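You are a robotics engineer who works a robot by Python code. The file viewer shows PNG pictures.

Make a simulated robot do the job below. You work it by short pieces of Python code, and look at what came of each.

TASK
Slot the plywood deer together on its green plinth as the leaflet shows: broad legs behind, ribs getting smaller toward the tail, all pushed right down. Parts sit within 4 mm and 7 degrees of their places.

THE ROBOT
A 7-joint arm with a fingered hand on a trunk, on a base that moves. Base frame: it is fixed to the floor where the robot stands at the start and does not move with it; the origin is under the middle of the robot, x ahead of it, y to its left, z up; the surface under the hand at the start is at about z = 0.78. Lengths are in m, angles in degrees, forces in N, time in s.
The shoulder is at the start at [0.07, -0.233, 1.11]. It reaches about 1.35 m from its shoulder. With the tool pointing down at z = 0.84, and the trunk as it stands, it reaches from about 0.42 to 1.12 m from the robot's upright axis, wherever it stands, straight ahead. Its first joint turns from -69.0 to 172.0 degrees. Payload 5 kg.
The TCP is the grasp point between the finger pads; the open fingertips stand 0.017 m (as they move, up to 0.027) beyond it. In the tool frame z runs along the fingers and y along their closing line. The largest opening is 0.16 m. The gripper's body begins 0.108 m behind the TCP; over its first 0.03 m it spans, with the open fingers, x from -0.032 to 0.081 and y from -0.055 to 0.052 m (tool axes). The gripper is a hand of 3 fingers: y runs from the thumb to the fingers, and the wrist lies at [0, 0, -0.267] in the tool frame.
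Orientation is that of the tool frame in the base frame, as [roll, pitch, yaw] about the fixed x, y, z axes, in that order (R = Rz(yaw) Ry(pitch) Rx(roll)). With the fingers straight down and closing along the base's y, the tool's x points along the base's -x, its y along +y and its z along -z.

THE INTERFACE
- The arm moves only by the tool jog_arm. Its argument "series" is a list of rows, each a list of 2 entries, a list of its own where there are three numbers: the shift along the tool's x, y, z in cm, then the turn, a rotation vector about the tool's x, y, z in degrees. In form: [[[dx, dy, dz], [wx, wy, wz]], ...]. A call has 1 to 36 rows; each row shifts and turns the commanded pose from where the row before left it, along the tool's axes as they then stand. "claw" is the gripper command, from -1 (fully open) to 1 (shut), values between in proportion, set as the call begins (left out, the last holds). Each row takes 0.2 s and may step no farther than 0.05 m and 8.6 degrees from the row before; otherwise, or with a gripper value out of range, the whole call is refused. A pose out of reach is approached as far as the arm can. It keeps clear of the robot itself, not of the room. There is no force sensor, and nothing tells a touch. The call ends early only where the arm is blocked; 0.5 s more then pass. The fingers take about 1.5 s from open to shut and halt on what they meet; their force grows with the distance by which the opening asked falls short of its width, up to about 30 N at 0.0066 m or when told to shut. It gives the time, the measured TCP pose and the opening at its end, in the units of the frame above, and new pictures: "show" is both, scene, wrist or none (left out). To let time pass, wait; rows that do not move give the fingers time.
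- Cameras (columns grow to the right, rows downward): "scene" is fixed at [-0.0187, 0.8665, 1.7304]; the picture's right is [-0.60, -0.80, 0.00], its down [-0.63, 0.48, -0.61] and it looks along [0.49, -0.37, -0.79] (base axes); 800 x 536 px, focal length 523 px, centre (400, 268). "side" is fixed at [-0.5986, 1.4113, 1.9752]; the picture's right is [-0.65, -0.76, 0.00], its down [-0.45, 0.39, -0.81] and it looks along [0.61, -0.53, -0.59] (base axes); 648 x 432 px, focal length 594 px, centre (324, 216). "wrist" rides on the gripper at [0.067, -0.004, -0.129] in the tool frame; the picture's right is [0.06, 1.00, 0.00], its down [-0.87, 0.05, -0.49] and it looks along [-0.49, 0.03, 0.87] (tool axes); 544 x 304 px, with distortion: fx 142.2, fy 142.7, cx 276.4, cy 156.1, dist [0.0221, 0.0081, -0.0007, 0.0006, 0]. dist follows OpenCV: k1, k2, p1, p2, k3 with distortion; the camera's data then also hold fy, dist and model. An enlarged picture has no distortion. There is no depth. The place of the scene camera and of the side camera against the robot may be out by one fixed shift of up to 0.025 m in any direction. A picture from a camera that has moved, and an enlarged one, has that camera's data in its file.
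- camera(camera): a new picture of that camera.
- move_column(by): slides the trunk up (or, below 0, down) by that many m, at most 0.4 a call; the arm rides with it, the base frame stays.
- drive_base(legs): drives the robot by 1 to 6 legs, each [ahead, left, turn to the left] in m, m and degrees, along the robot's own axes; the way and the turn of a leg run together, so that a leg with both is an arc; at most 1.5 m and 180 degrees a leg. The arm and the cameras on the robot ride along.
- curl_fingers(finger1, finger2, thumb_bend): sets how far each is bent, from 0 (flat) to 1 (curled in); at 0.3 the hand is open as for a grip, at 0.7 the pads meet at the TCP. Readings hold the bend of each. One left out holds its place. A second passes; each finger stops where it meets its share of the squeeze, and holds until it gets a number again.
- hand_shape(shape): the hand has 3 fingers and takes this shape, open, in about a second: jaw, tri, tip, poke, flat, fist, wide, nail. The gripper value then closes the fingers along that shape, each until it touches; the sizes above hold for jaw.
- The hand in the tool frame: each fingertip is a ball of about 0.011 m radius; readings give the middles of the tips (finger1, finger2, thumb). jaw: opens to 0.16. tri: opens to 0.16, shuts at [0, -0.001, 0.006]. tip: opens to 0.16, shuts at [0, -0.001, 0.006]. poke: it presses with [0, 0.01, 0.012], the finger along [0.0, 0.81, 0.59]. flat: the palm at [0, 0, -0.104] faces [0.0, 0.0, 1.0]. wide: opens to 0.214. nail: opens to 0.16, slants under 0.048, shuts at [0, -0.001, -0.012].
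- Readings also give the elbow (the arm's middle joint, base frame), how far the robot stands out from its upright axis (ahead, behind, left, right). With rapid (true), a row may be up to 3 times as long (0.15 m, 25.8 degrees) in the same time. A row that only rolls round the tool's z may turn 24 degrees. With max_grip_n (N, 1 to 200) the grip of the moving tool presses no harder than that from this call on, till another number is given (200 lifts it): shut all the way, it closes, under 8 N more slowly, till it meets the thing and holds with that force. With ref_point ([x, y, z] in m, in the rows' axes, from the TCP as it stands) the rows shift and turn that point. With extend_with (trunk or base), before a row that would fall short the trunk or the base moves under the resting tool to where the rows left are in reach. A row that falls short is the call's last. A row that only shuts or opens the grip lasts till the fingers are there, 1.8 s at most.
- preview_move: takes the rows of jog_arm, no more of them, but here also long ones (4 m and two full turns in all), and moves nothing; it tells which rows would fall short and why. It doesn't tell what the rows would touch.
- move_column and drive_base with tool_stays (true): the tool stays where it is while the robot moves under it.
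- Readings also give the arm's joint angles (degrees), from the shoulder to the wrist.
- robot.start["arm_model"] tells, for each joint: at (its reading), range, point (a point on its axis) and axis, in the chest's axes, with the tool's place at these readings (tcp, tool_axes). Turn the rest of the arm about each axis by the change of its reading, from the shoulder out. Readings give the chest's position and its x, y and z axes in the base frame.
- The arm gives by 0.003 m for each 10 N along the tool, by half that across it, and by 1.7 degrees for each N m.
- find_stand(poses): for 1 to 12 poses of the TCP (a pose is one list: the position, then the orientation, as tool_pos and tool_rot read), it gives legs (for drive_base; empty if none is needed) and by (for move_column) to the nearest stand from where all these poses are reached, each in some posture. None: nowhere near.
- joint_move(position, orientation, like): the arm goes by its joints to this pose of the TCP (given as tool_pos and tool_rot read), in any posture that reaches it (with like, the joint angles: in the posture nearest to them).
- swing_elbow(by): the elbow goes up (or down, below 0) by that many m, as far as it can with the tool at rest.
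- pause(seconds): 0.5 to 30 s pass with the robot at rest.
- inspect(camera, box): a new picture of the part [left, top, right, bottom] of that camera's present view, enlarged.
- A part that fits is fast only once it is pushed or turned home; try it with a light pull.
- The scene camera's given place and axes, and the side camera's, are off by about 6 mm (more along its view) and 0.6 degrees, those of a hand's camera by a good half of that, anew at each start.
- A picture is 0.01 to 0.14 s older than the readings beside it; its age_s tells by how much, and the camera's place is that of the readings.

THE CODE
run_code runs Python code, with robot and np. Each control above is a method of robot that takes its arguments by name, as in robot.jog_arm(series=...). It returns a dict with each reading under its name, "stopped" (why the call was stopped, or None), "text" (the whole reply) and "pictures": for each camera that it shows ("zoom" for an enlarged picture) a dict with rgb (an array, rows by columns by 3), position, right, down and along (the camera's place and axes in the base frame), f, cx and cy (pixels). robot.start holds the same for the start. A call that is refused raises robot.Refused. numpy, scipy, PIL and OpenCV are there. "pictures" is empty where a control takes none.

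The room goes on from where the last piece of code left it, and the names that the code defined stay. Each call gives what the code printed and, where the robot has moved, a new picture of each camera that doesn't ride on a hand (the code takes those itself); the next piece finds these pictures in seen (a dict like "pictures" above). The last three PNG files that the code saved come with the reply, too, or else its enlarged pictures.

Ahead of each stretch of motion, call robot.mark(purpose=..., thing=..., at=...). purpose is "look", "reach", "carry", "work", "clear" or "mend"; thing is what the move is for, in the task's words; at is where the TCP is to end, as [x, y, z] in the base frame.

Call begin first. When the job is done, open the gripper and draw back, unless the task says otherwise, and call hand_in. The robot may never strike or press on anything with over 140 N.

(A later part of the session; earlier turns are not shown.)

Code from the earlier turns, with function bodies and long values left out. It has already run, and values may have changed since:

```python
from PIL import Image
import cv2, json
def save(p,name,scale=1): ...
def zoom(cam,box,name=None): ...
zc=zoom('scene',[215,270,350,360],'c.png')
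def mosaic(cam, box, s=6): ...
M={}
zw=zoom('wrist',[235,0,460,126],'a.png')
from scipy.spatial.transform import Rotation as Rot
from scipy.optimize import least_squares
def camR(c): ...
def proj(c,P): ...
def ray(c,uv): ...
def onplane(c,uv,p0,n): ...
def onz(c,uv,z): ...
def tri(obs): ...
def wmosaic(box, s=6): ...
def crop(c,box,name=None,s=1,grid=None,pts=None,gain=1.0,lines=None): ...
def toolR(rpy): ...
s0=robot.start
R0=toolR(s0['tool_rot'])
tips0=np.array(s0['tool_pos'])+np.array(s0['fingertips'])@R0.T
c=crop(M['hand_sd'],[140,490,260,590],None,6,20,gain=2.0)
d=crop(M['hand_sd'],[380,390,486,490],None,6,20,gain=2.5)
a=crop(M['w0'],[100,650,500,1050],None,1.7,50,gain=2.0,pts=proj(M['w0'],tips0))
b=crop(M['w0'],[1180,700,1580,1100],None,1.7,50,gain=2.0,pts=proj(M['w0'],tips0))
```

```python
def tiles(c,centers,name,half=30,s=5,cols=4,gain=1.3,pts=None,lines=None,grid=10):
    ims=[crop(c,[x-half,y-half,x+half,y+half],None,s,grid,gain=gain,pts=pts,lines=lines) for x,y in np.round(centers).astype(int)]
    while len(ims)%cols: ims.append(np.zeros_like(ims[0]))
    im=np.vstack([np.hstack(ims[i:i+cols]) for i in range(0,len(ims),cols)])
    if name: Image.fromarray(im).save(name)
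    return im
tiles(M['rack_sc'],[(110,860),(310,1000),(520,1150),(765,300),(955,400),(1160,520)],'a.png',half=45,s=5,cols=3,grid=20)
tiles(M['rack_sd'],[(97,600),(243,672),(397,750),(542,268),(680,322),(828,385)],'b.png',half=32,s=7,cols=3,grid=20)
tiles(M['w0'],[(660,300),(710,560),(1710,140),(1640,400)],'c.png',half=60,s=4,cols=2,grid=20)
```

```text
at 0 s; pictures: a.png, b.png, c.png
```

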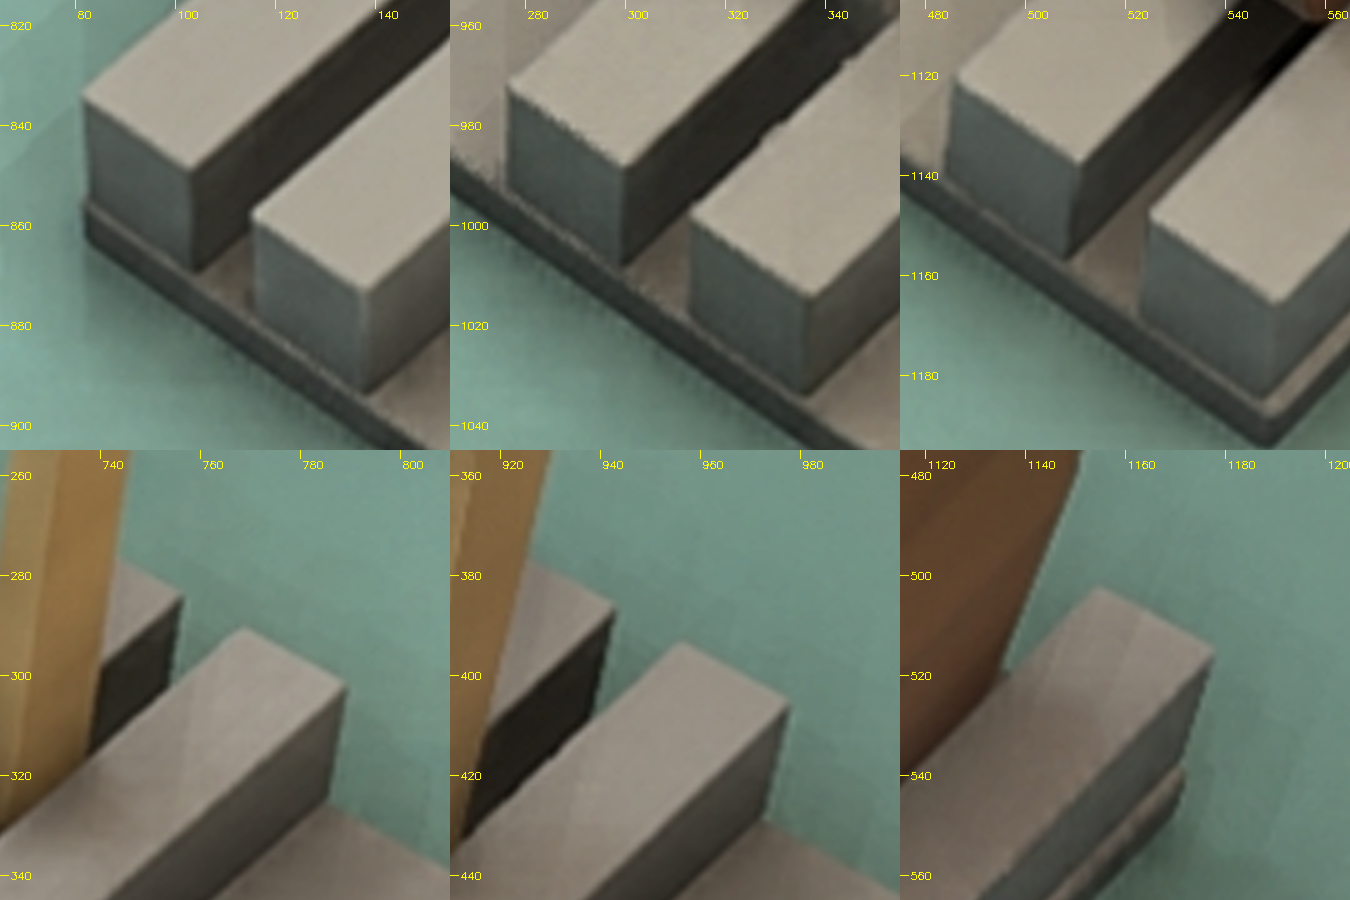

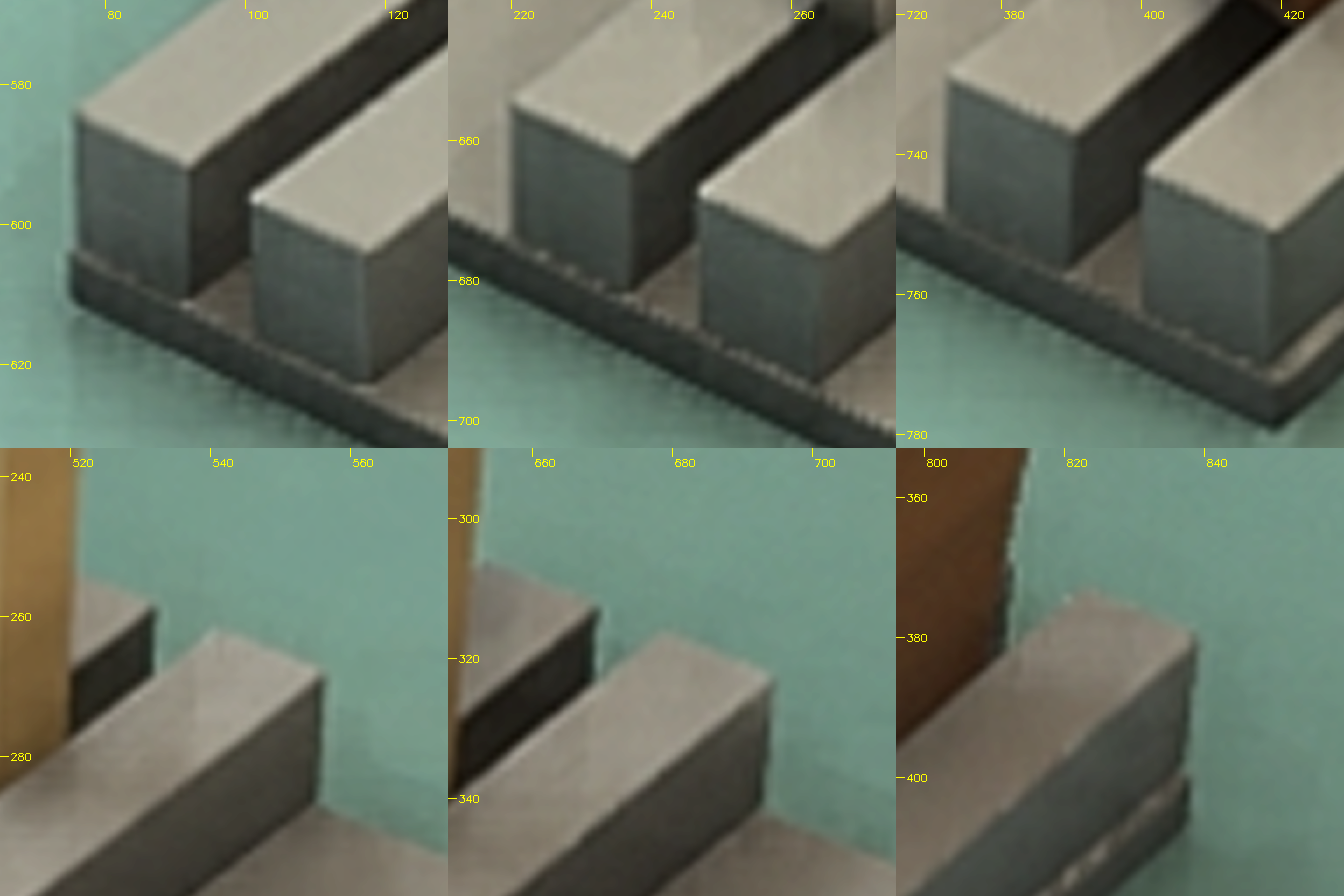

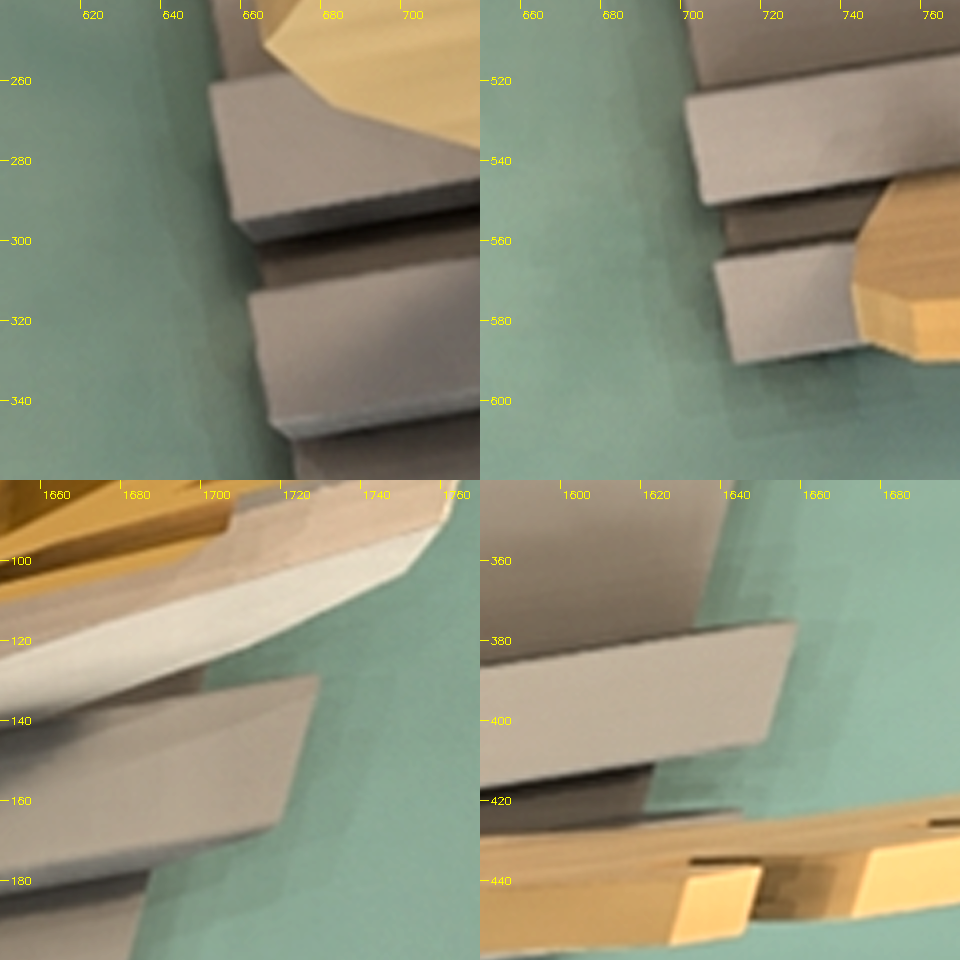

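```python
tiles(M['pl_sc'],[(598,70),(836,270),(312,840),(66,595),(546,224),(663,322),(255,514),(373,625)],'a.png',half=33,s=5,cols=4,grid=20,gain=2)
tiles(M['pl_sd'],[(388,60),(560,165),(241,465),(62,352),(362,136),(447,183),(182,290),(269,342)],'b.png',half=27,s=6,cols=4,grid=20,gain=2)
```

```text
at 0 s; pictures: a.png, b.png
```

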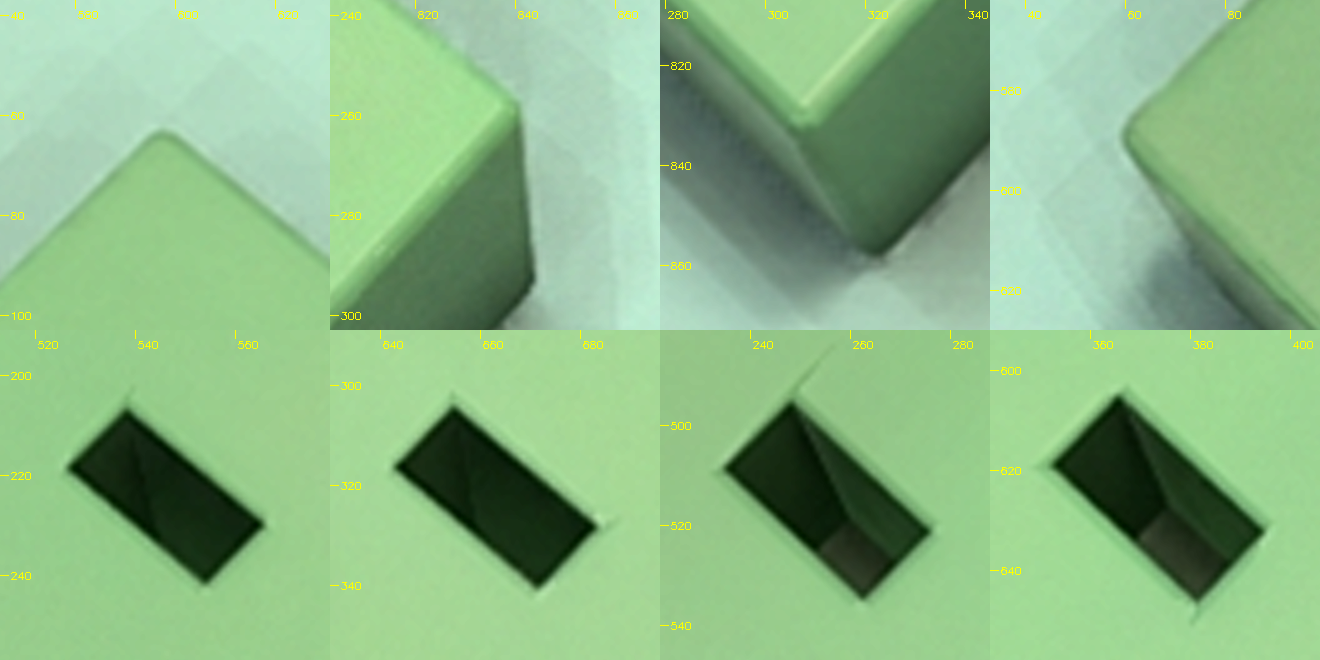

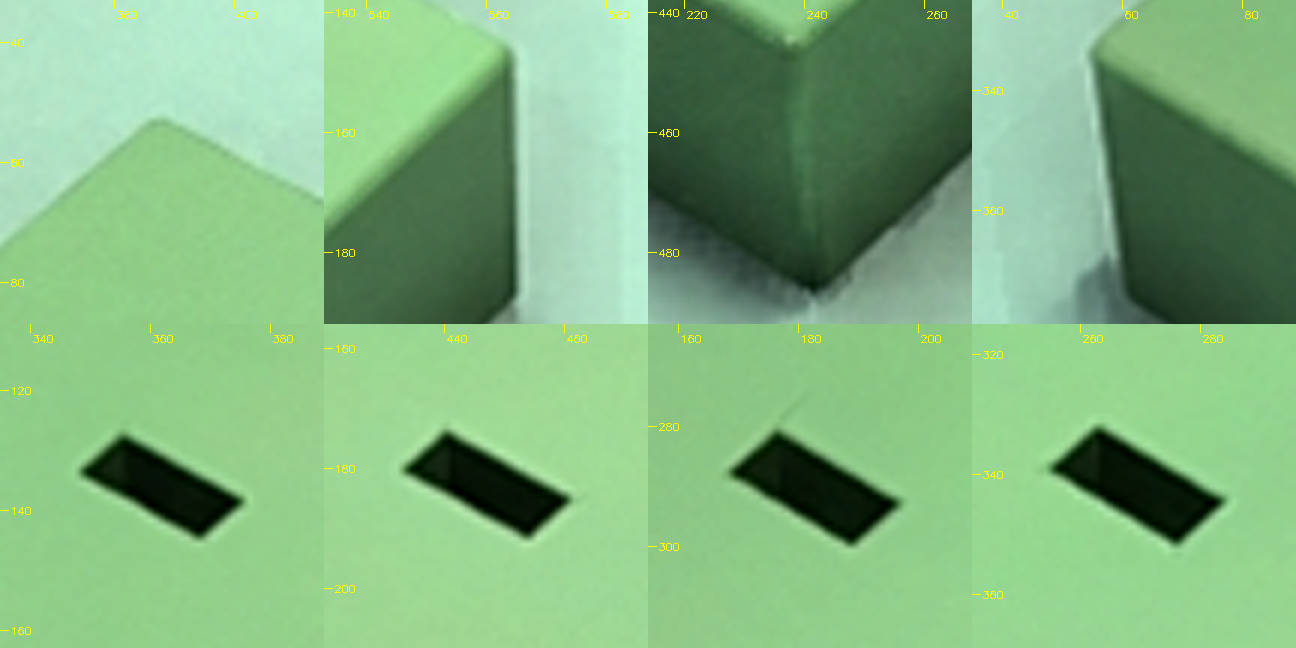

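```python
WP=np.array([0.067,-0.004,-0.129])
def corr(c,P):
    d=dict(c); cam=c['cam']; R=camR(c)
    t=P[cam+'_t']; w=P[cam+'_r']
    if cam=='wrist':   # correction in the camera's own frame
        d['position']=c['position']+R@t; R2=R@Rot.from_rotvec(w).as_matrix()
    else:
        d['position']=c['position']+t+P['shift']; R2=R@Rot.from_rotvec(w).as_matrix()
    d['right'],d['down'],d['along']=R2.T; return d
def fit(P,free,fun,loss='soft_l1',verbose=True):
    keys=list(free); sizes=[np.size(P[k]) for k in keys]
    def unpack(x):
        Q=dict(P); i=0
        for k,n in zip(keys,sizes):
            Q[k]=x[i:i+n].reshape(np.shape(P[k])) if np.ndim(P[k]) else x[i]; i+=n
        return Q
    x0=np.concatenate([np.ravel(P[k]) for k in keys]).astype(float)
    r=least_squares(lambda x:fun(unpack(x)),x0,loss=loss,f_scale=2.0,x_scale=1e-3,diff_step=None)
    Q=unpack(r.x)
    try: sd=np.sqrt(np.diag(np.linalg.inv(r.jac.T@r.jac)))
    except Exception: sd=np.zeros(len(x0))*np.nan
    S=unpack(sd)
    if verbose:
        for k in keys: print(k,np.round(Q[k],5),'+-',np.round(S[k],5))
        print('rms',np.sqrt(np.mean(r.fun**2)),len(r.fun))
    return Q
def Rz(a): return np.array([[np.cos(a),-np.sin(a),0],[np.sin(a),np.cos(a),0],[0,0,1]])
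def rackpt(P,name,dz=0):
    k='ABCDEF'.index(name[0]); side=int(name[1]); end=name[2]
    w,g,p,L=P['rackdim']
    xc=(1-k//2)*p
    x=xc+((g/2+w,g/2)[side] if k%2==0 else (-g/2,-g/2-w)[side])
    y=L/2 if end=='n' else -L/2
    return P['rack'][:3]+Rz(P['rack'][3])@np.array([x,y,dz])
def holept(P,h,k,dz=0):
    dy,sf,sn,hl,hw=P['pldim']
    s=sf if h<2 else sn
    x=(s/2 if h%2==0 else -s/2); y=(-dy/2 if h<2 else dy/2)
    ox,oy=[(1,-1),(-1,-1),(-1,1),(1,1)][k]
    return P['pl'][:3]+Rz(P['pl'][3])@np.array([x+ox*hl/2,y+oy*hw/2,dz])
OB=[]  # (image key, point function, uv, sigma)
def addrack(img,d,sig=0.6):
    for n,uv in d.items(): OB.append((img,(lambda P,n=n:rackpt(P,n)),np.array(uv,float),sig))
addrack('rack_sc',dict(A0n=(81.8,833.8),A1n=(102.8,848.6),B0n=(115.4,858),B1n=(137.6,873),C0n=(276.6,972),C1n=(299.8,988.4),D0n=(313,997.6),D1n=(337,1014.2),E0n=(486,1120.4),E1n=(511,1137.6),F0n=(524.8,1147.6),F1n=(550.4,1165.6),A1f=(756.6,284.4),B0f=(768.8,290.4),B1f=(789.4,302.2),C1f=(943.2,386.6),D0f=(956.2,393.2),D1f=(978,405.8),F0f=(1154.6,502.2),F1f=(1178,515.4)))
addrack('rack_sd',dict(A0n=(76,584.1),A1n=(91.9,591.9),B0n=(100.7,596.4),B1n=(117.3,604.1),C0n=(220.1,654.7),C1n=(237.4,663),D0n=(246.7,667.4),D1n=(264.3,675.7),E0n=(372.3,728.7),E1n=(390.6,737.3),F0n=(400.3,742.3),F1n=(418.9,751.1),A1f=(532.3,258.7),B0f=(540.9,261.7),B1f=(556.4,268.3),C1f=(669.6,312.7),D0f=(678.9,316.1),D1f=(694.6,323.1),F0f=(822.3,373.3),F1f=(839.1,380.1)))
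addrack('w0',dict(D1f=(652.3,261.5),D0f=(658.3,295.3),C1f=(662,314),C0f=(668,345.8),B1f=(701,524.5),B0f=(706,551.3),A1f=(708.5,565.3),A0f=(713.8,591),C1n=(1730,128.5),C0n=(1720,165.5),B1n=(1659.3,375.3),B0n=(1651.5,405.3)))
def addholes(img,L,sig=0.6):
    for h,cs in enumerate(L):
        for k,uv in enumerate(cs):
            if uv is not None: OB.append((img,(lambda P,h=h,k=k:holept(P,h,k)),np.array(uv,float),sig))
addholes('pl_sc',[[(538.4,206.4),(566.2,229.8),(554,242.2),(526.2,218.4)],[(654.8,304),(683.8,328.4),(671.6,340.8),(642.6,316.4)],[(248.6,495),(276.6,521.2),(262.6,535),(234.6,508.6)],[(365.8,604.8),(395.4,632.2),(381.4,646.4),(352.2,619)]])
addholes('pl_sd',[[(355.5,127.3),(376,138.7),(368.3,145),(348,133.5)],[(440.3,173.7),(461.5,185.2),(454,191.8),(433,180.2)],[(176.7,280.7),(197.5,293),(189,300),(168.3,287.7)],[(263,332),(284.5,344.5),(276.2,351.8),(254.8,339)]])
for img,L in (('hand_sc',[(202,525),(146.5,485.5),(543,337)]),('hand_sd',[(222,554.5),(184.5,536),(435.5,452.5)])):
    for i,uv in enumerate(L): OB.append((img,(lambda P,i=i:tips0[i]),np.array(uv,float),2.5))
P=dict(shift=np.zeros(3),scene_t=np.zeros(3),scene_r=np.zeros(3),side_t=np.zeros(3),side_r=np.zeros(3),wrist_t=np.zeros(3),wrist_r=np.zeros(3),
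 rack=np.array([0.55,0.25,0.8,0.0]),rackdim=np.array([.012,.007,.1,.4]),pl=np.array([.5,.65,.8,0.]),pldim=np.array([.14,.05,.05,.014,.007]))
def priors(P):
    return np.concatenate([P['shift']/0.015,P['scene_t']/0.006,P['side_t']/0.006,P['scene_r']/0.008,P['side_r']/0.008,P['wrist_t']/0.003,P['wrist_r']/0.005])
def resid(P):
    C={}; r=[]
    for img,fn,uv,sig in OB:
        if img not in C: C[img]=corr(M[img],P)
        r.append((proj(C[img],fn(P))[0]-uv)/sig)
    return np.concatenate(r+[priors(P)])
P=fit(P,list(P),resid,loss='linear')
print(np.round(resid(P)[-21-12:-21]*2.5,1))
print(np.degrees(P['rack'][3]),np.degrees(P['pl'][3]))
```

```text
shift [0.0004 0.0068 0.0165] +- [0.0072 0.0063 0.0054]
scene_t [0.0008 0.0034 0.0059] +- [0.0044 0.0043 0.0042]
scene_r [ 0.0074  0.0107 -0.0018] +- [0.0009 0.0023 0.0025]
side_t [-0.0008 -0.0023 -0.0032] +- [0.0047 0.0045 0.0043]
side_r [ 0.0071 -0.0032 -0.0049] +- [0.0009 0.0026 0.002 ]
wrist_t [-0.0006  0.0001  0.0019] +- [0.0022 0.0013 0.002 ]
wrist_r [ 0.0029  0.0003 -0.0022] +- [0.0026 0.0024 0.0029]
rack [0.5583 0.2437 0.8033 0.2041] +- [0.0019 0.0018 0.0027 0.0031]
rackdim [0.0114 0.0065 0.1001 0.4294] +- [0.0001 0.0001 0.0005 0.0022]
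pl [0.3816 0.7764 0.8123 0.2237] +- [0.0031 0.0031 0.0027 0.0031]
pldim [0.124  0.052  0.052  0.0126 0.0055] +- [0.0007 0.0003 0.0003 0.0001 0.0001]
rms 0.38309190540492777 201
[-0.9  1.   2.  -0.9 -1.1 -2.8 -1.   3.   1.   1.2 -0.1  0.1]
11.693475343351002 12.815434376264173
at 0 s; pictures: none, as the robot has not moved
```

```python
def rectify(c,o,ex,ey,ur,vr,res=0.0002,gain=1.3,grid=0.01,name=None,lines=None):
    us=np.arange(ur[0],ur[1],res)+res/2; vs=np.arange(vr[1],vr[0],-res)-res/2
    U,V=np.meshgrid(us,vs); X=np.array(o)+U[...,None]*np.array(ex)+V[...,None]*np.array(ey)
    uv=proj(c,X.reshape(-1,3)).reshape(U.shape+(2,)).astype(np.float32)-0.5
    im=cv2.remap(np.asarray(c['rgb']),uv[...,0],uv[...,1],cv2.INTER_CUBIC)
    im=np.clip(im*float(gain),0,255).astype(np.uint8).copy()
    if grid:
        ov=im.copy()
        for u in np.arange(np.ceil(ur[0]/grid),ur[1]/grid)*grid:
            x=int((u-ur[0])/res); cv2.line(ov,(x,0),(x,im.shape[0]),(0,255,255),1)
        for v in np.arange(np.ceil(vr[0]/grid),vr[1]/grid)*grid:
            y=int((vr[1]-v)/res); cv2.line(ov,(0,y),(im.shape[1],y),(0,255,255),1)
        im=cv2.addWeighted(im,0.8,ov,0.2,0)
        for u in np.arange(np.ceil(ur[0]/grid),ur[1]/grid)*grid:
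            cv2.putText(im,'%d'%round(u*1000),(int((u-ur[0])/res)+2,12),0,0.35,(255,255,0),1)
        for v in np.arange(np.ceil(vr[0]/grid),vr[1]/grid)*grid:
            cv2.putText(im,'%d'%round(v*1000),(2,int((vr[1]-v)/res)-2),0,0.35,(255,255,0),1)
    if lines is not None:
        for L in lines:
            pts=np.array([[((u-ur[0])/res-.5)*16,((vr[1]-v)/res-.5)*16] for u,v in L]).astype(np.int32)
            cv2.polylines(im,[pts],False,(255,0,255),1,cv2.LINE_AA,4)
    if name: Image.fromarray(im).save(name)
    return im
Csc=corr(M['rack_sc'],P); Csd=corr(M['rack_sd'],P)
Rr=Rz(P['rack'][3]); T=0.005
def gorig(g): return P['rack'][:3]+Rr@np.array([(1-g)*P['rackdim'][2]-T/2,0,0])
# u = -y(rack) so that the picture looks as the camera sees it
ex=-Rr[:,1]; ez=np.array([0,0,1.])
a=rectify(Csc,gorig(0),ex,ez,(-0.2,0.08),(-0.015,0.12),name='a.png')
b=rectify(Csd,gorig(0),ex,ez,(-0.2,0.08),(-0.015,0.12),name='b.png')
a=rectify(Csc,gorig(0),ex,ez,(0.11,0.22),(-0.015,0.15)); b=rectify(Csc,gorig(1),ex,ez,(0.1,0.22),(-0.015,0.15))
Image.fromarray(np.hstack([a,b])).save('c.png')
```

```text
at 0 s; pictures: a.png, b.png, c.png
```

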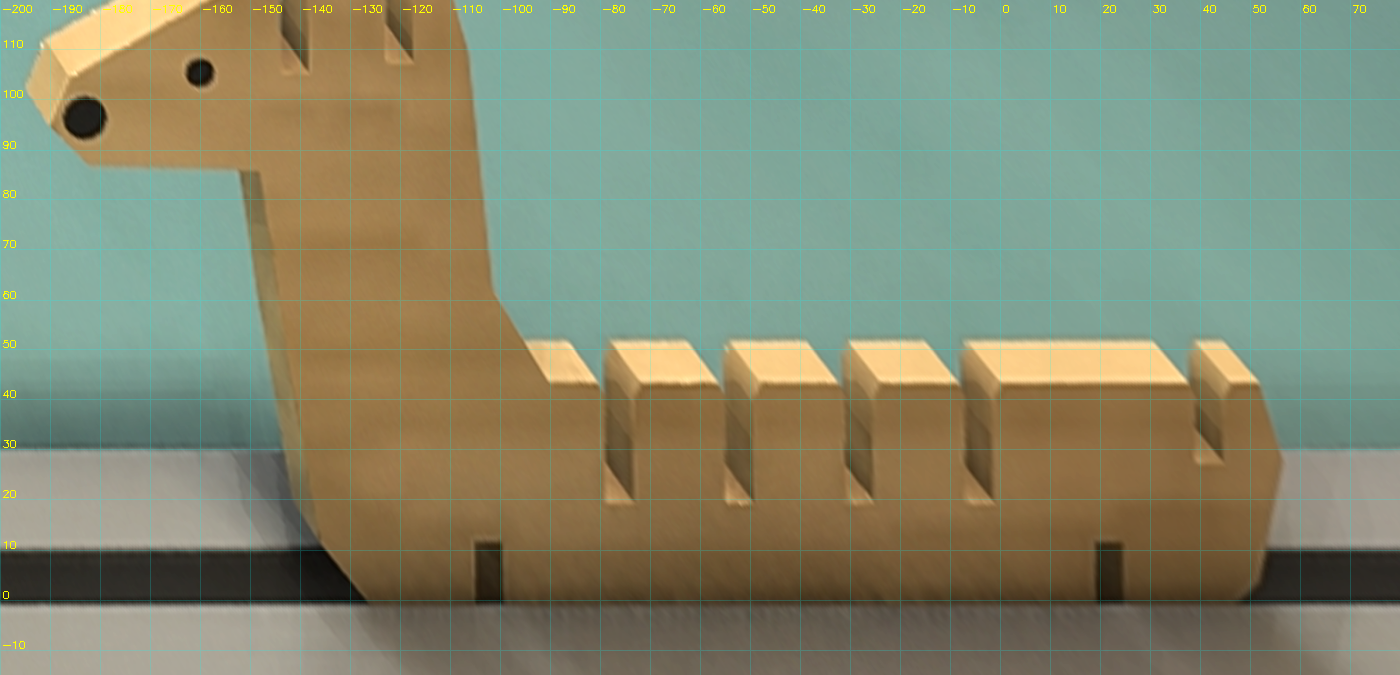

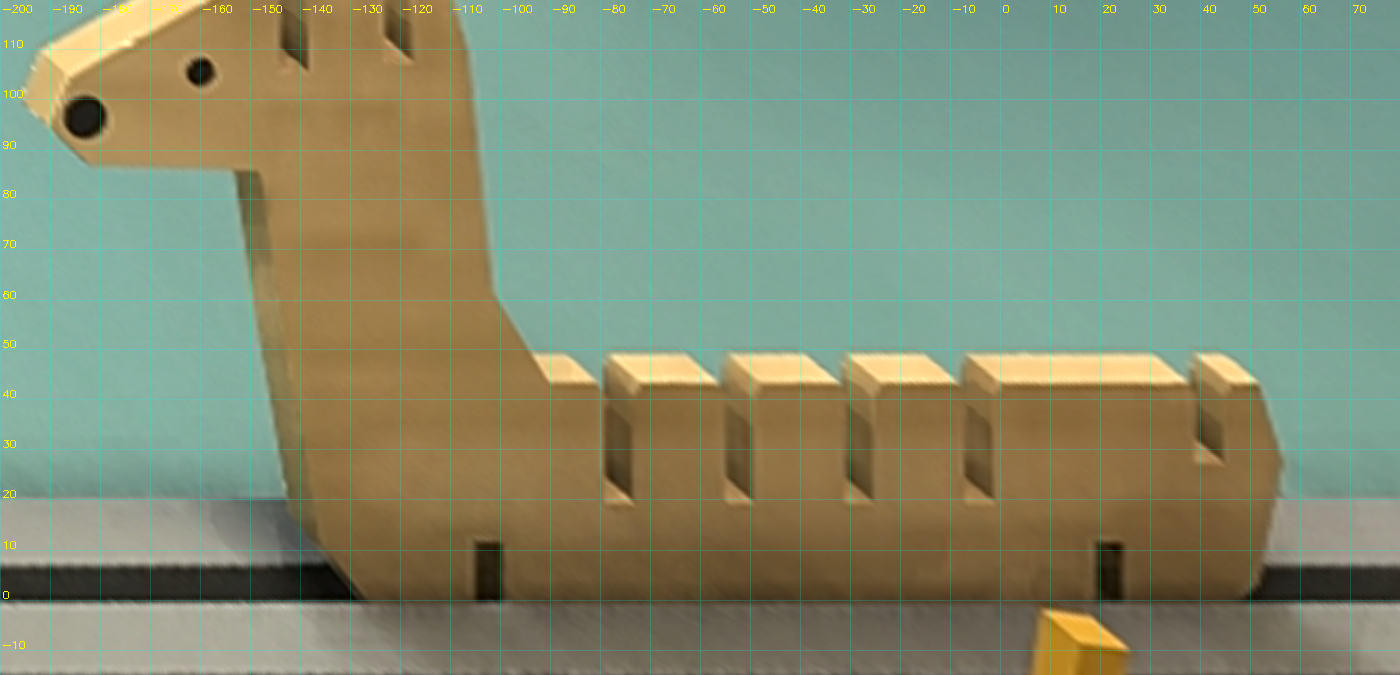

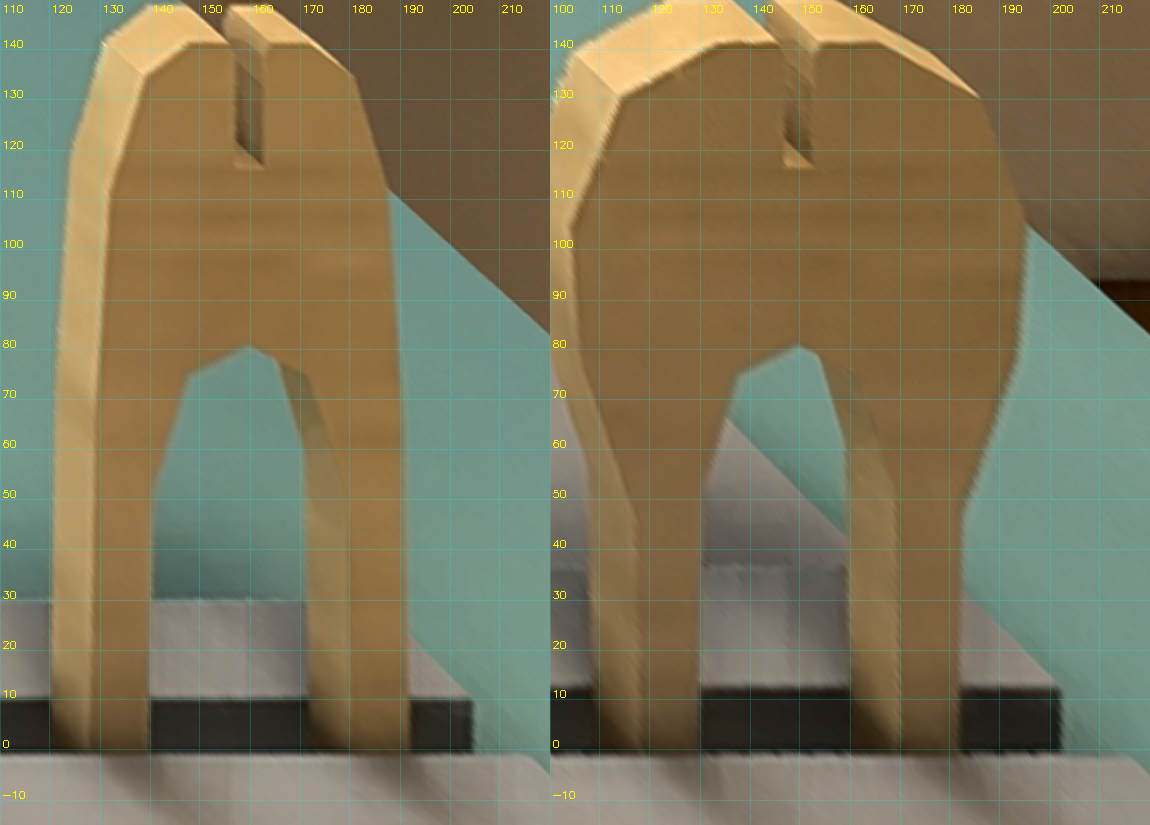

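```python
a=rectify(Csc,gorig(1),ex,ez,(-0.21,0.08),(-0.015,0.13),name='a.png')
a=rectify(Csc,gorig(2),ex,ez,(-0.21,0.03),(-0.015,0.085)); b=rectify(Csc,gorig(2),ex,ez,(-0.02,0.22),(-0.015,0.085))
Image.fromarray(np.vstack([a,b[:,:a.shape[1]]])).save('b.png')
a=rectify(Csc,gorig(0),ex,ez,(-0.2,-0.09),(0.08,0.145),res=0.0001,name='c.png')
```

```text
at 0 s; pictures: a.png, b.png, c.png
```

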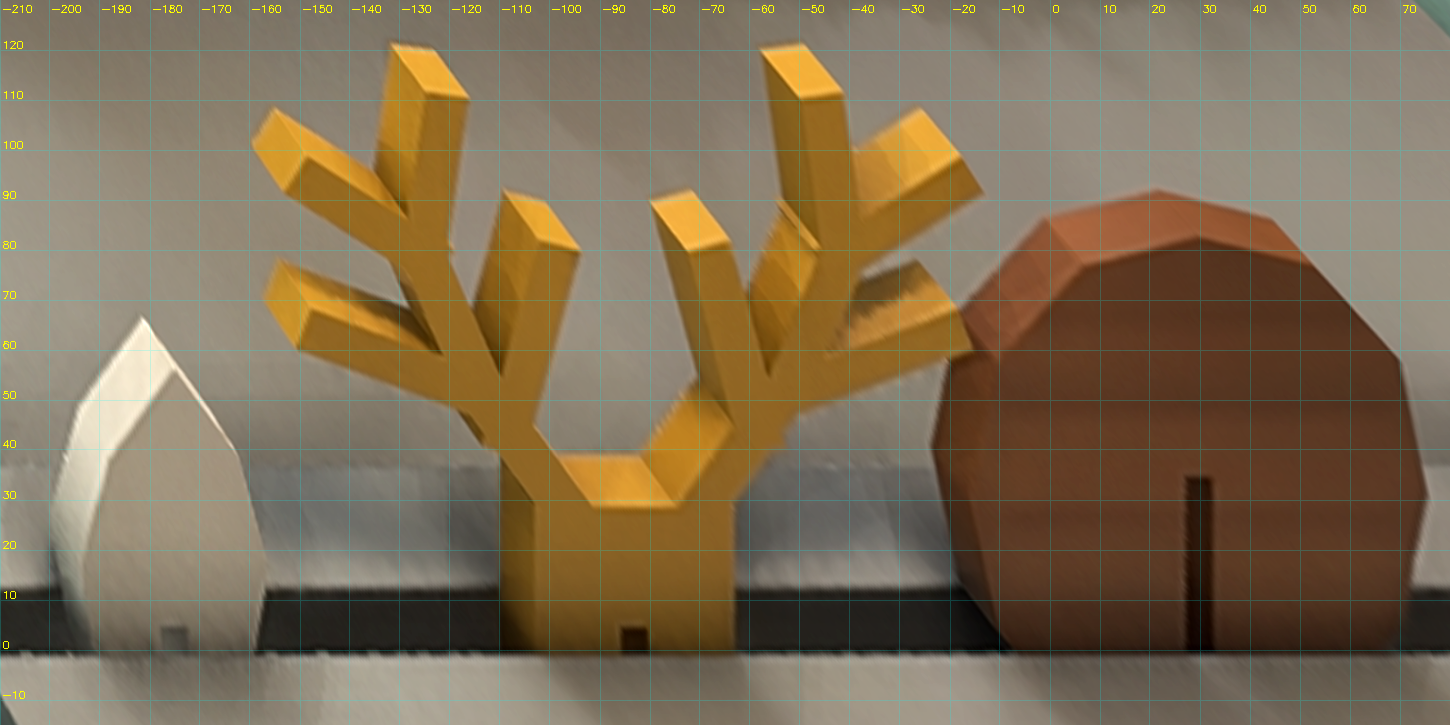

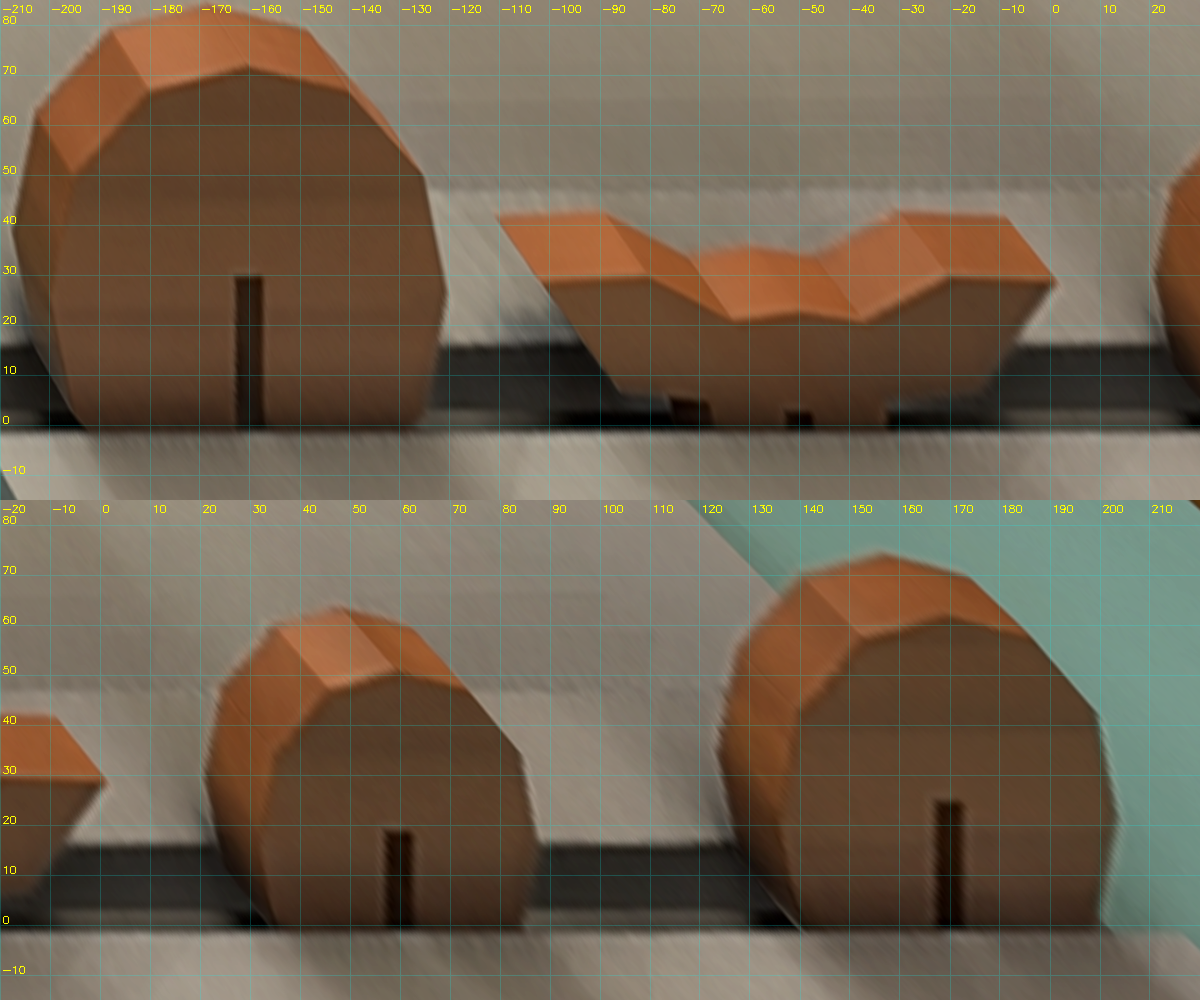

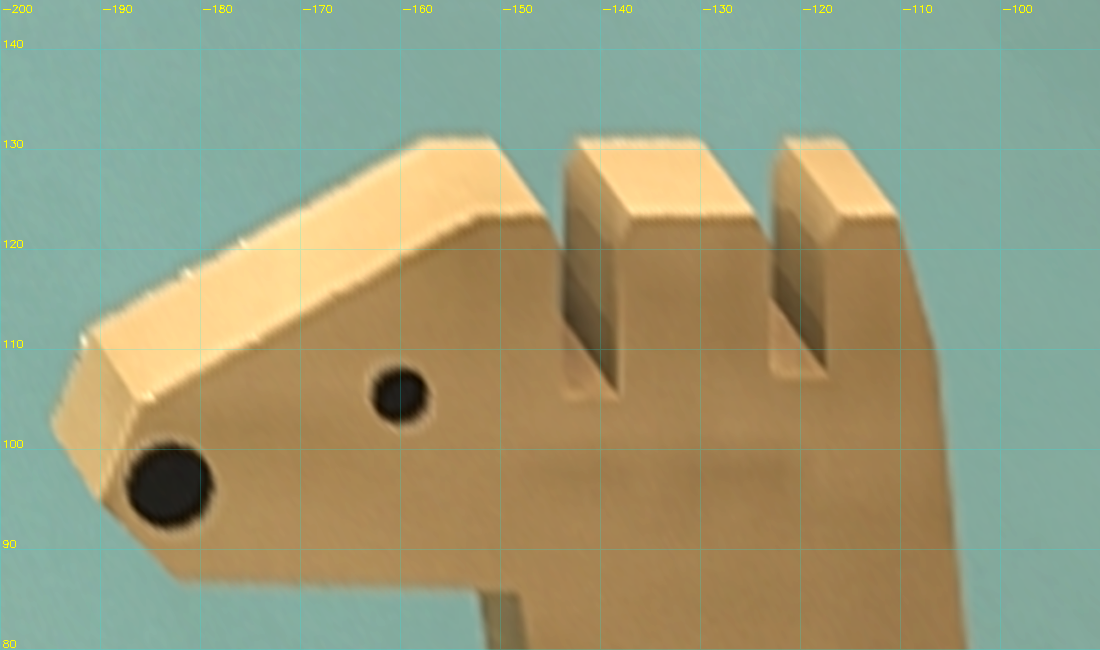

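```python
Cp=corr(M['pl_sc'],P); Cq=corr(M['pl_sd'],P); Rp=Rz(P['pl'][3]); op=P['pl'][:3]
X=onz(Cp,[(597.5,61.5),(841.5,258),(307,834),(58,589)],op[2]); print((X-op)@Rp)
def depth(c,uv,X0):
    r=least_squares(lambda d:proj(c,X0-[0,0,d[0]])[0]-uv,[0.01]); return r.x,r.fun
print(depth(Cp,(259,517.4),holept(P,2,0)),depth(Cp,(375.6,627.6),holept(P,3,0)))
print('plinth h',depth(Cp,(322,859),X[2]),depth(Cq,(242,488),X[2]))
print('rail h',depth(Csc,(137.8,894),rackpt(P,'B1n')),depth(Csc,(548.2,1184.6),rackpt(P,'F1n')),depth(Csc,(548.5,1194.5),rackpt(P,'F1n')))
S=dict(robot.start['pictures']['scene'],cam='scene'); D=dict(robot.start['pictures']['side'],cam='side')
S=corr(S,P); D=corr(D,P)
for a,b in [((56,303),(118,228)),((284,194),(247,174)),((340,319),(283,263)),((152,434),(161,329))]:
    print(tri([(S,a),(D,b)]))
for a,b in [((413,112),(324,145)),((592,206),(459,196)),((3,398),(54,316))]:
    print(tri([(S,a),(D,b)]))
# rectify the top view in the leaflet
src=np.float32([[421,141],[529,80],[624,289],[520,351]]); dst=np.float32([[150,60],[150+330,60],[150+330,60+720],[150,60+720]])
Hm=cv2.getPerspectiveTransform(src,dst); Image.fromarray(np.clip(cv2.warpPerspective(zc['rgb'],Hm,(640,960),flags=cv2.INTER_CUBIC)*1.6,0,255).astype(np.uint8)).save('a.png')
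```

```text
[[ 0.0544 -0.1145  0.    ]
 [-0.0547 -0.1144 -0.    ]
 [-0.0549  0.1148  0.    ]
 [ 0.0542  0.1149  0.    ]]
(array([0.0186]), array([ 0.4253, -0.212 ])) (array([0.0201]), array([ 0.4916, -0.2224]))
plinth h (array([0.0257]), array([-0.0753,  0.0449])) (array([0.0273]), array([ 0.2807, -0.0276]))
rail h (array([0.013]), array([ 0.7421, -0.0377])) (array([0.0127]), array([-0.6476, -0.0869])) (array([0.0193]), array([-2.2466, -0.3013]))
(array([0.6867, 1.0205, 1.0539]), [array([0.4, 0.3]), array([-0.2, -0.2])])
(array([0.7034, 0.6012, 1.0403]), [array([-1. , -0.6]), array([0.6, 0.4])])
(array([0.538 , 0.6035, 0.7989]), [array([-0.7, -0.2]), array([0.5, 0.1])])
(array([0.5416, 1.0187, 0.7914]), [array([-0.4, -0.2]), array([0.2, 0.1])])
(array([1.0413, 0.0057, 0.7818]), [array([-0.8, -0.1]), array([0.6, 0.1])])
(array([ 0.4433, -0.1254,  0.7767]), [array([ 0.6, -0.3]), array([-0.4,  0.2])])
(array([0.7868, 1.2214, 0.7863]), [array([0.5, 0.3]), array([-0.3, -0.2])])
at 0 s; pictures: a.png
```

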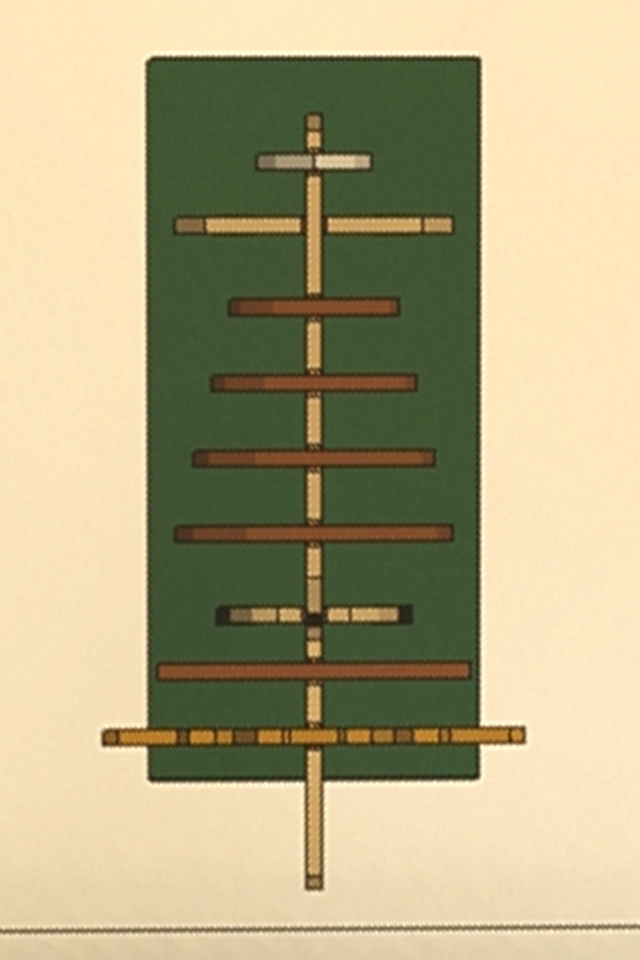

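```python
def Rdown(yaw): return Rz(np.radians(yaw))@np.diag([1.,-1,-1])
def rpy(R): return Rot.from_matrix(R).as_euler('xyz',degrees=True)
def pose6(p,R): return [float(v) for v in p]+[float(v) for v in rpy(R)]
def rk(g,u,v): return P['rack'][:3]+Rz(P['rack'][3])@np.array([(1-g)*P['rackdim'][2],-u,v])
def pl(x,y,z): return P['pl'][:3]+Rz(P['pl'][3])@np.array([x,y,z])
ry=np.degrees(P['rack'][3]); py=np.degrees(P['pl'][3])
for yr,yp in ((ry+90,py+180),(ry-90,py+180),(ry-90,py),(ry+90,py)):
    poses=[pose6(rk(0,.16,.13),Rdown(yr)),pose6(rk(2,.17,.05),Rdown(yr)),pose6(rk(2,-.16,.05),Rdown(yr)),pose6(pl(0,-.062,.12),Rdown(yp)),pose6(pl(0,.1,.3),Rdown(yp)),pose6(pl(0,0.03,.14),Rdown(py+yr-ry))]
    r=robot.find_stand(poses=poses); print(round(yr),round(yp),r['text'])
def rows_between(p0,R0,p1,R1,n=1):
    out=[]; p,R=np.array(p0,float),R0
    rv=Rot.from_matrix(R0.T@R1).as_rotvec()
    for i in range(1,n+1):
        pn=p0+(np.array(p1)-p0)*i/n; Rn=R0@Rot.from_rotvec(rv*i/n).as_matrix()
        out.append([list(map(float,R.T@(pn-p)*100)),list(map(float,Rot.from_matrix(R.T@Rn).as_rotvec(degrees=True)))]); p,R=pn,Rn
    return out
p0=np.array(s0['tool_pos'])
for yr,yp in ((ry+90,py+180),(ry-90,py+180),(ry-90,py)):
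    rows=rows_between(p0,R0,rk(1,.15,.13),Rdown(yr))+rows_between(rk(1,.15,.13),Rdown(yr),pl(0,.062,.16),Rdown(yp))+rows_between(pl(0,.062,.16),Rdown(yp),pl(0,.1,.3),Rdown(yp))
    r=robot.preview_move(series=rows); print(round(yr),round(yp),r['text'], [k for k in r])
```

```text
102 193 legs: [[-0.15, 0.3, 0.0], [0.0, 0.0, 30.0]]
by: 0.0
-78 193 legs: [[-0.075, 0.3, 0.0], [0.0, 0.0, 15.0]]
by: 0.1
-78 13 legs: [[-0.075, 0.375, 0.0], [0.0, 0.0, 15.0]]
by: 0.0
102 13 legs: [[-0.15, 0.3, 0.0], [0.0, 0.0, 30.0]]
by: 0.0
102 193 would fall short: row 1, 2, 3 (row 1: joint 5, 7 at its end (1 is at the shoulder); short by 0.016 m and 5.0 degrees; no clear posture reaches the last pose from here; it does with the base 0.0 m ahead and 0.6 to the left; with extend_with the robot looks for a place from which the rows are in reach)
fingertips at the last pose, as now bent (base frame): [[0.324, 0.96, 1.105], [0.354, 0.967, 1.105], [0.379, 0.786, 1.107]] ['stopped', 'text', 'would fall short', 'fingertips at the last pose, as now bent (base frame)', 'pictures']
-78 193 would fall short: row 2, 3 (row 2: the arm would meet the robot's body; short by 0.422 m and 48.0 degrees; no clear posture reaches the last pose from here; it does with the base 0.0 m ahead and 0.6 to the left; with extend_with the robot looks for a place from which the rows are in reach)
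fingertips at the last pose, as now bent (base frame): [[0.324, 0.96, 1.105], [0.353, 0.967, 1.105], [0.379, 0.786, 1.107]] ['stopped', 'text', 'would fall short', 'fingertips at the last pose, as now bent (base frame)', 'pictures']
-78 13 would fall short: row 2, 3 (row 2: the arm would meet the robot's body; short by 0.457 m and 54.0 degrees; no clear posture reaches the last pose from here; it does with the base 0.0 m ahead and 0.6 to the left and the trunk moved by 0.15; with extend_with the robot looks for a place from which the rows are in reach)
fingertips at the last pose, as now bent (base frame): [[0.393, 0.791, 1.105], [0.364, 0.784, 1.105], [0.338, 0.965, 1.107]] ['stopped', 'text', 'would fall short', 'fingertips at the last pose, as now bent (base frame)', 'pictures']
at 0 s; pictures: scene, side
```

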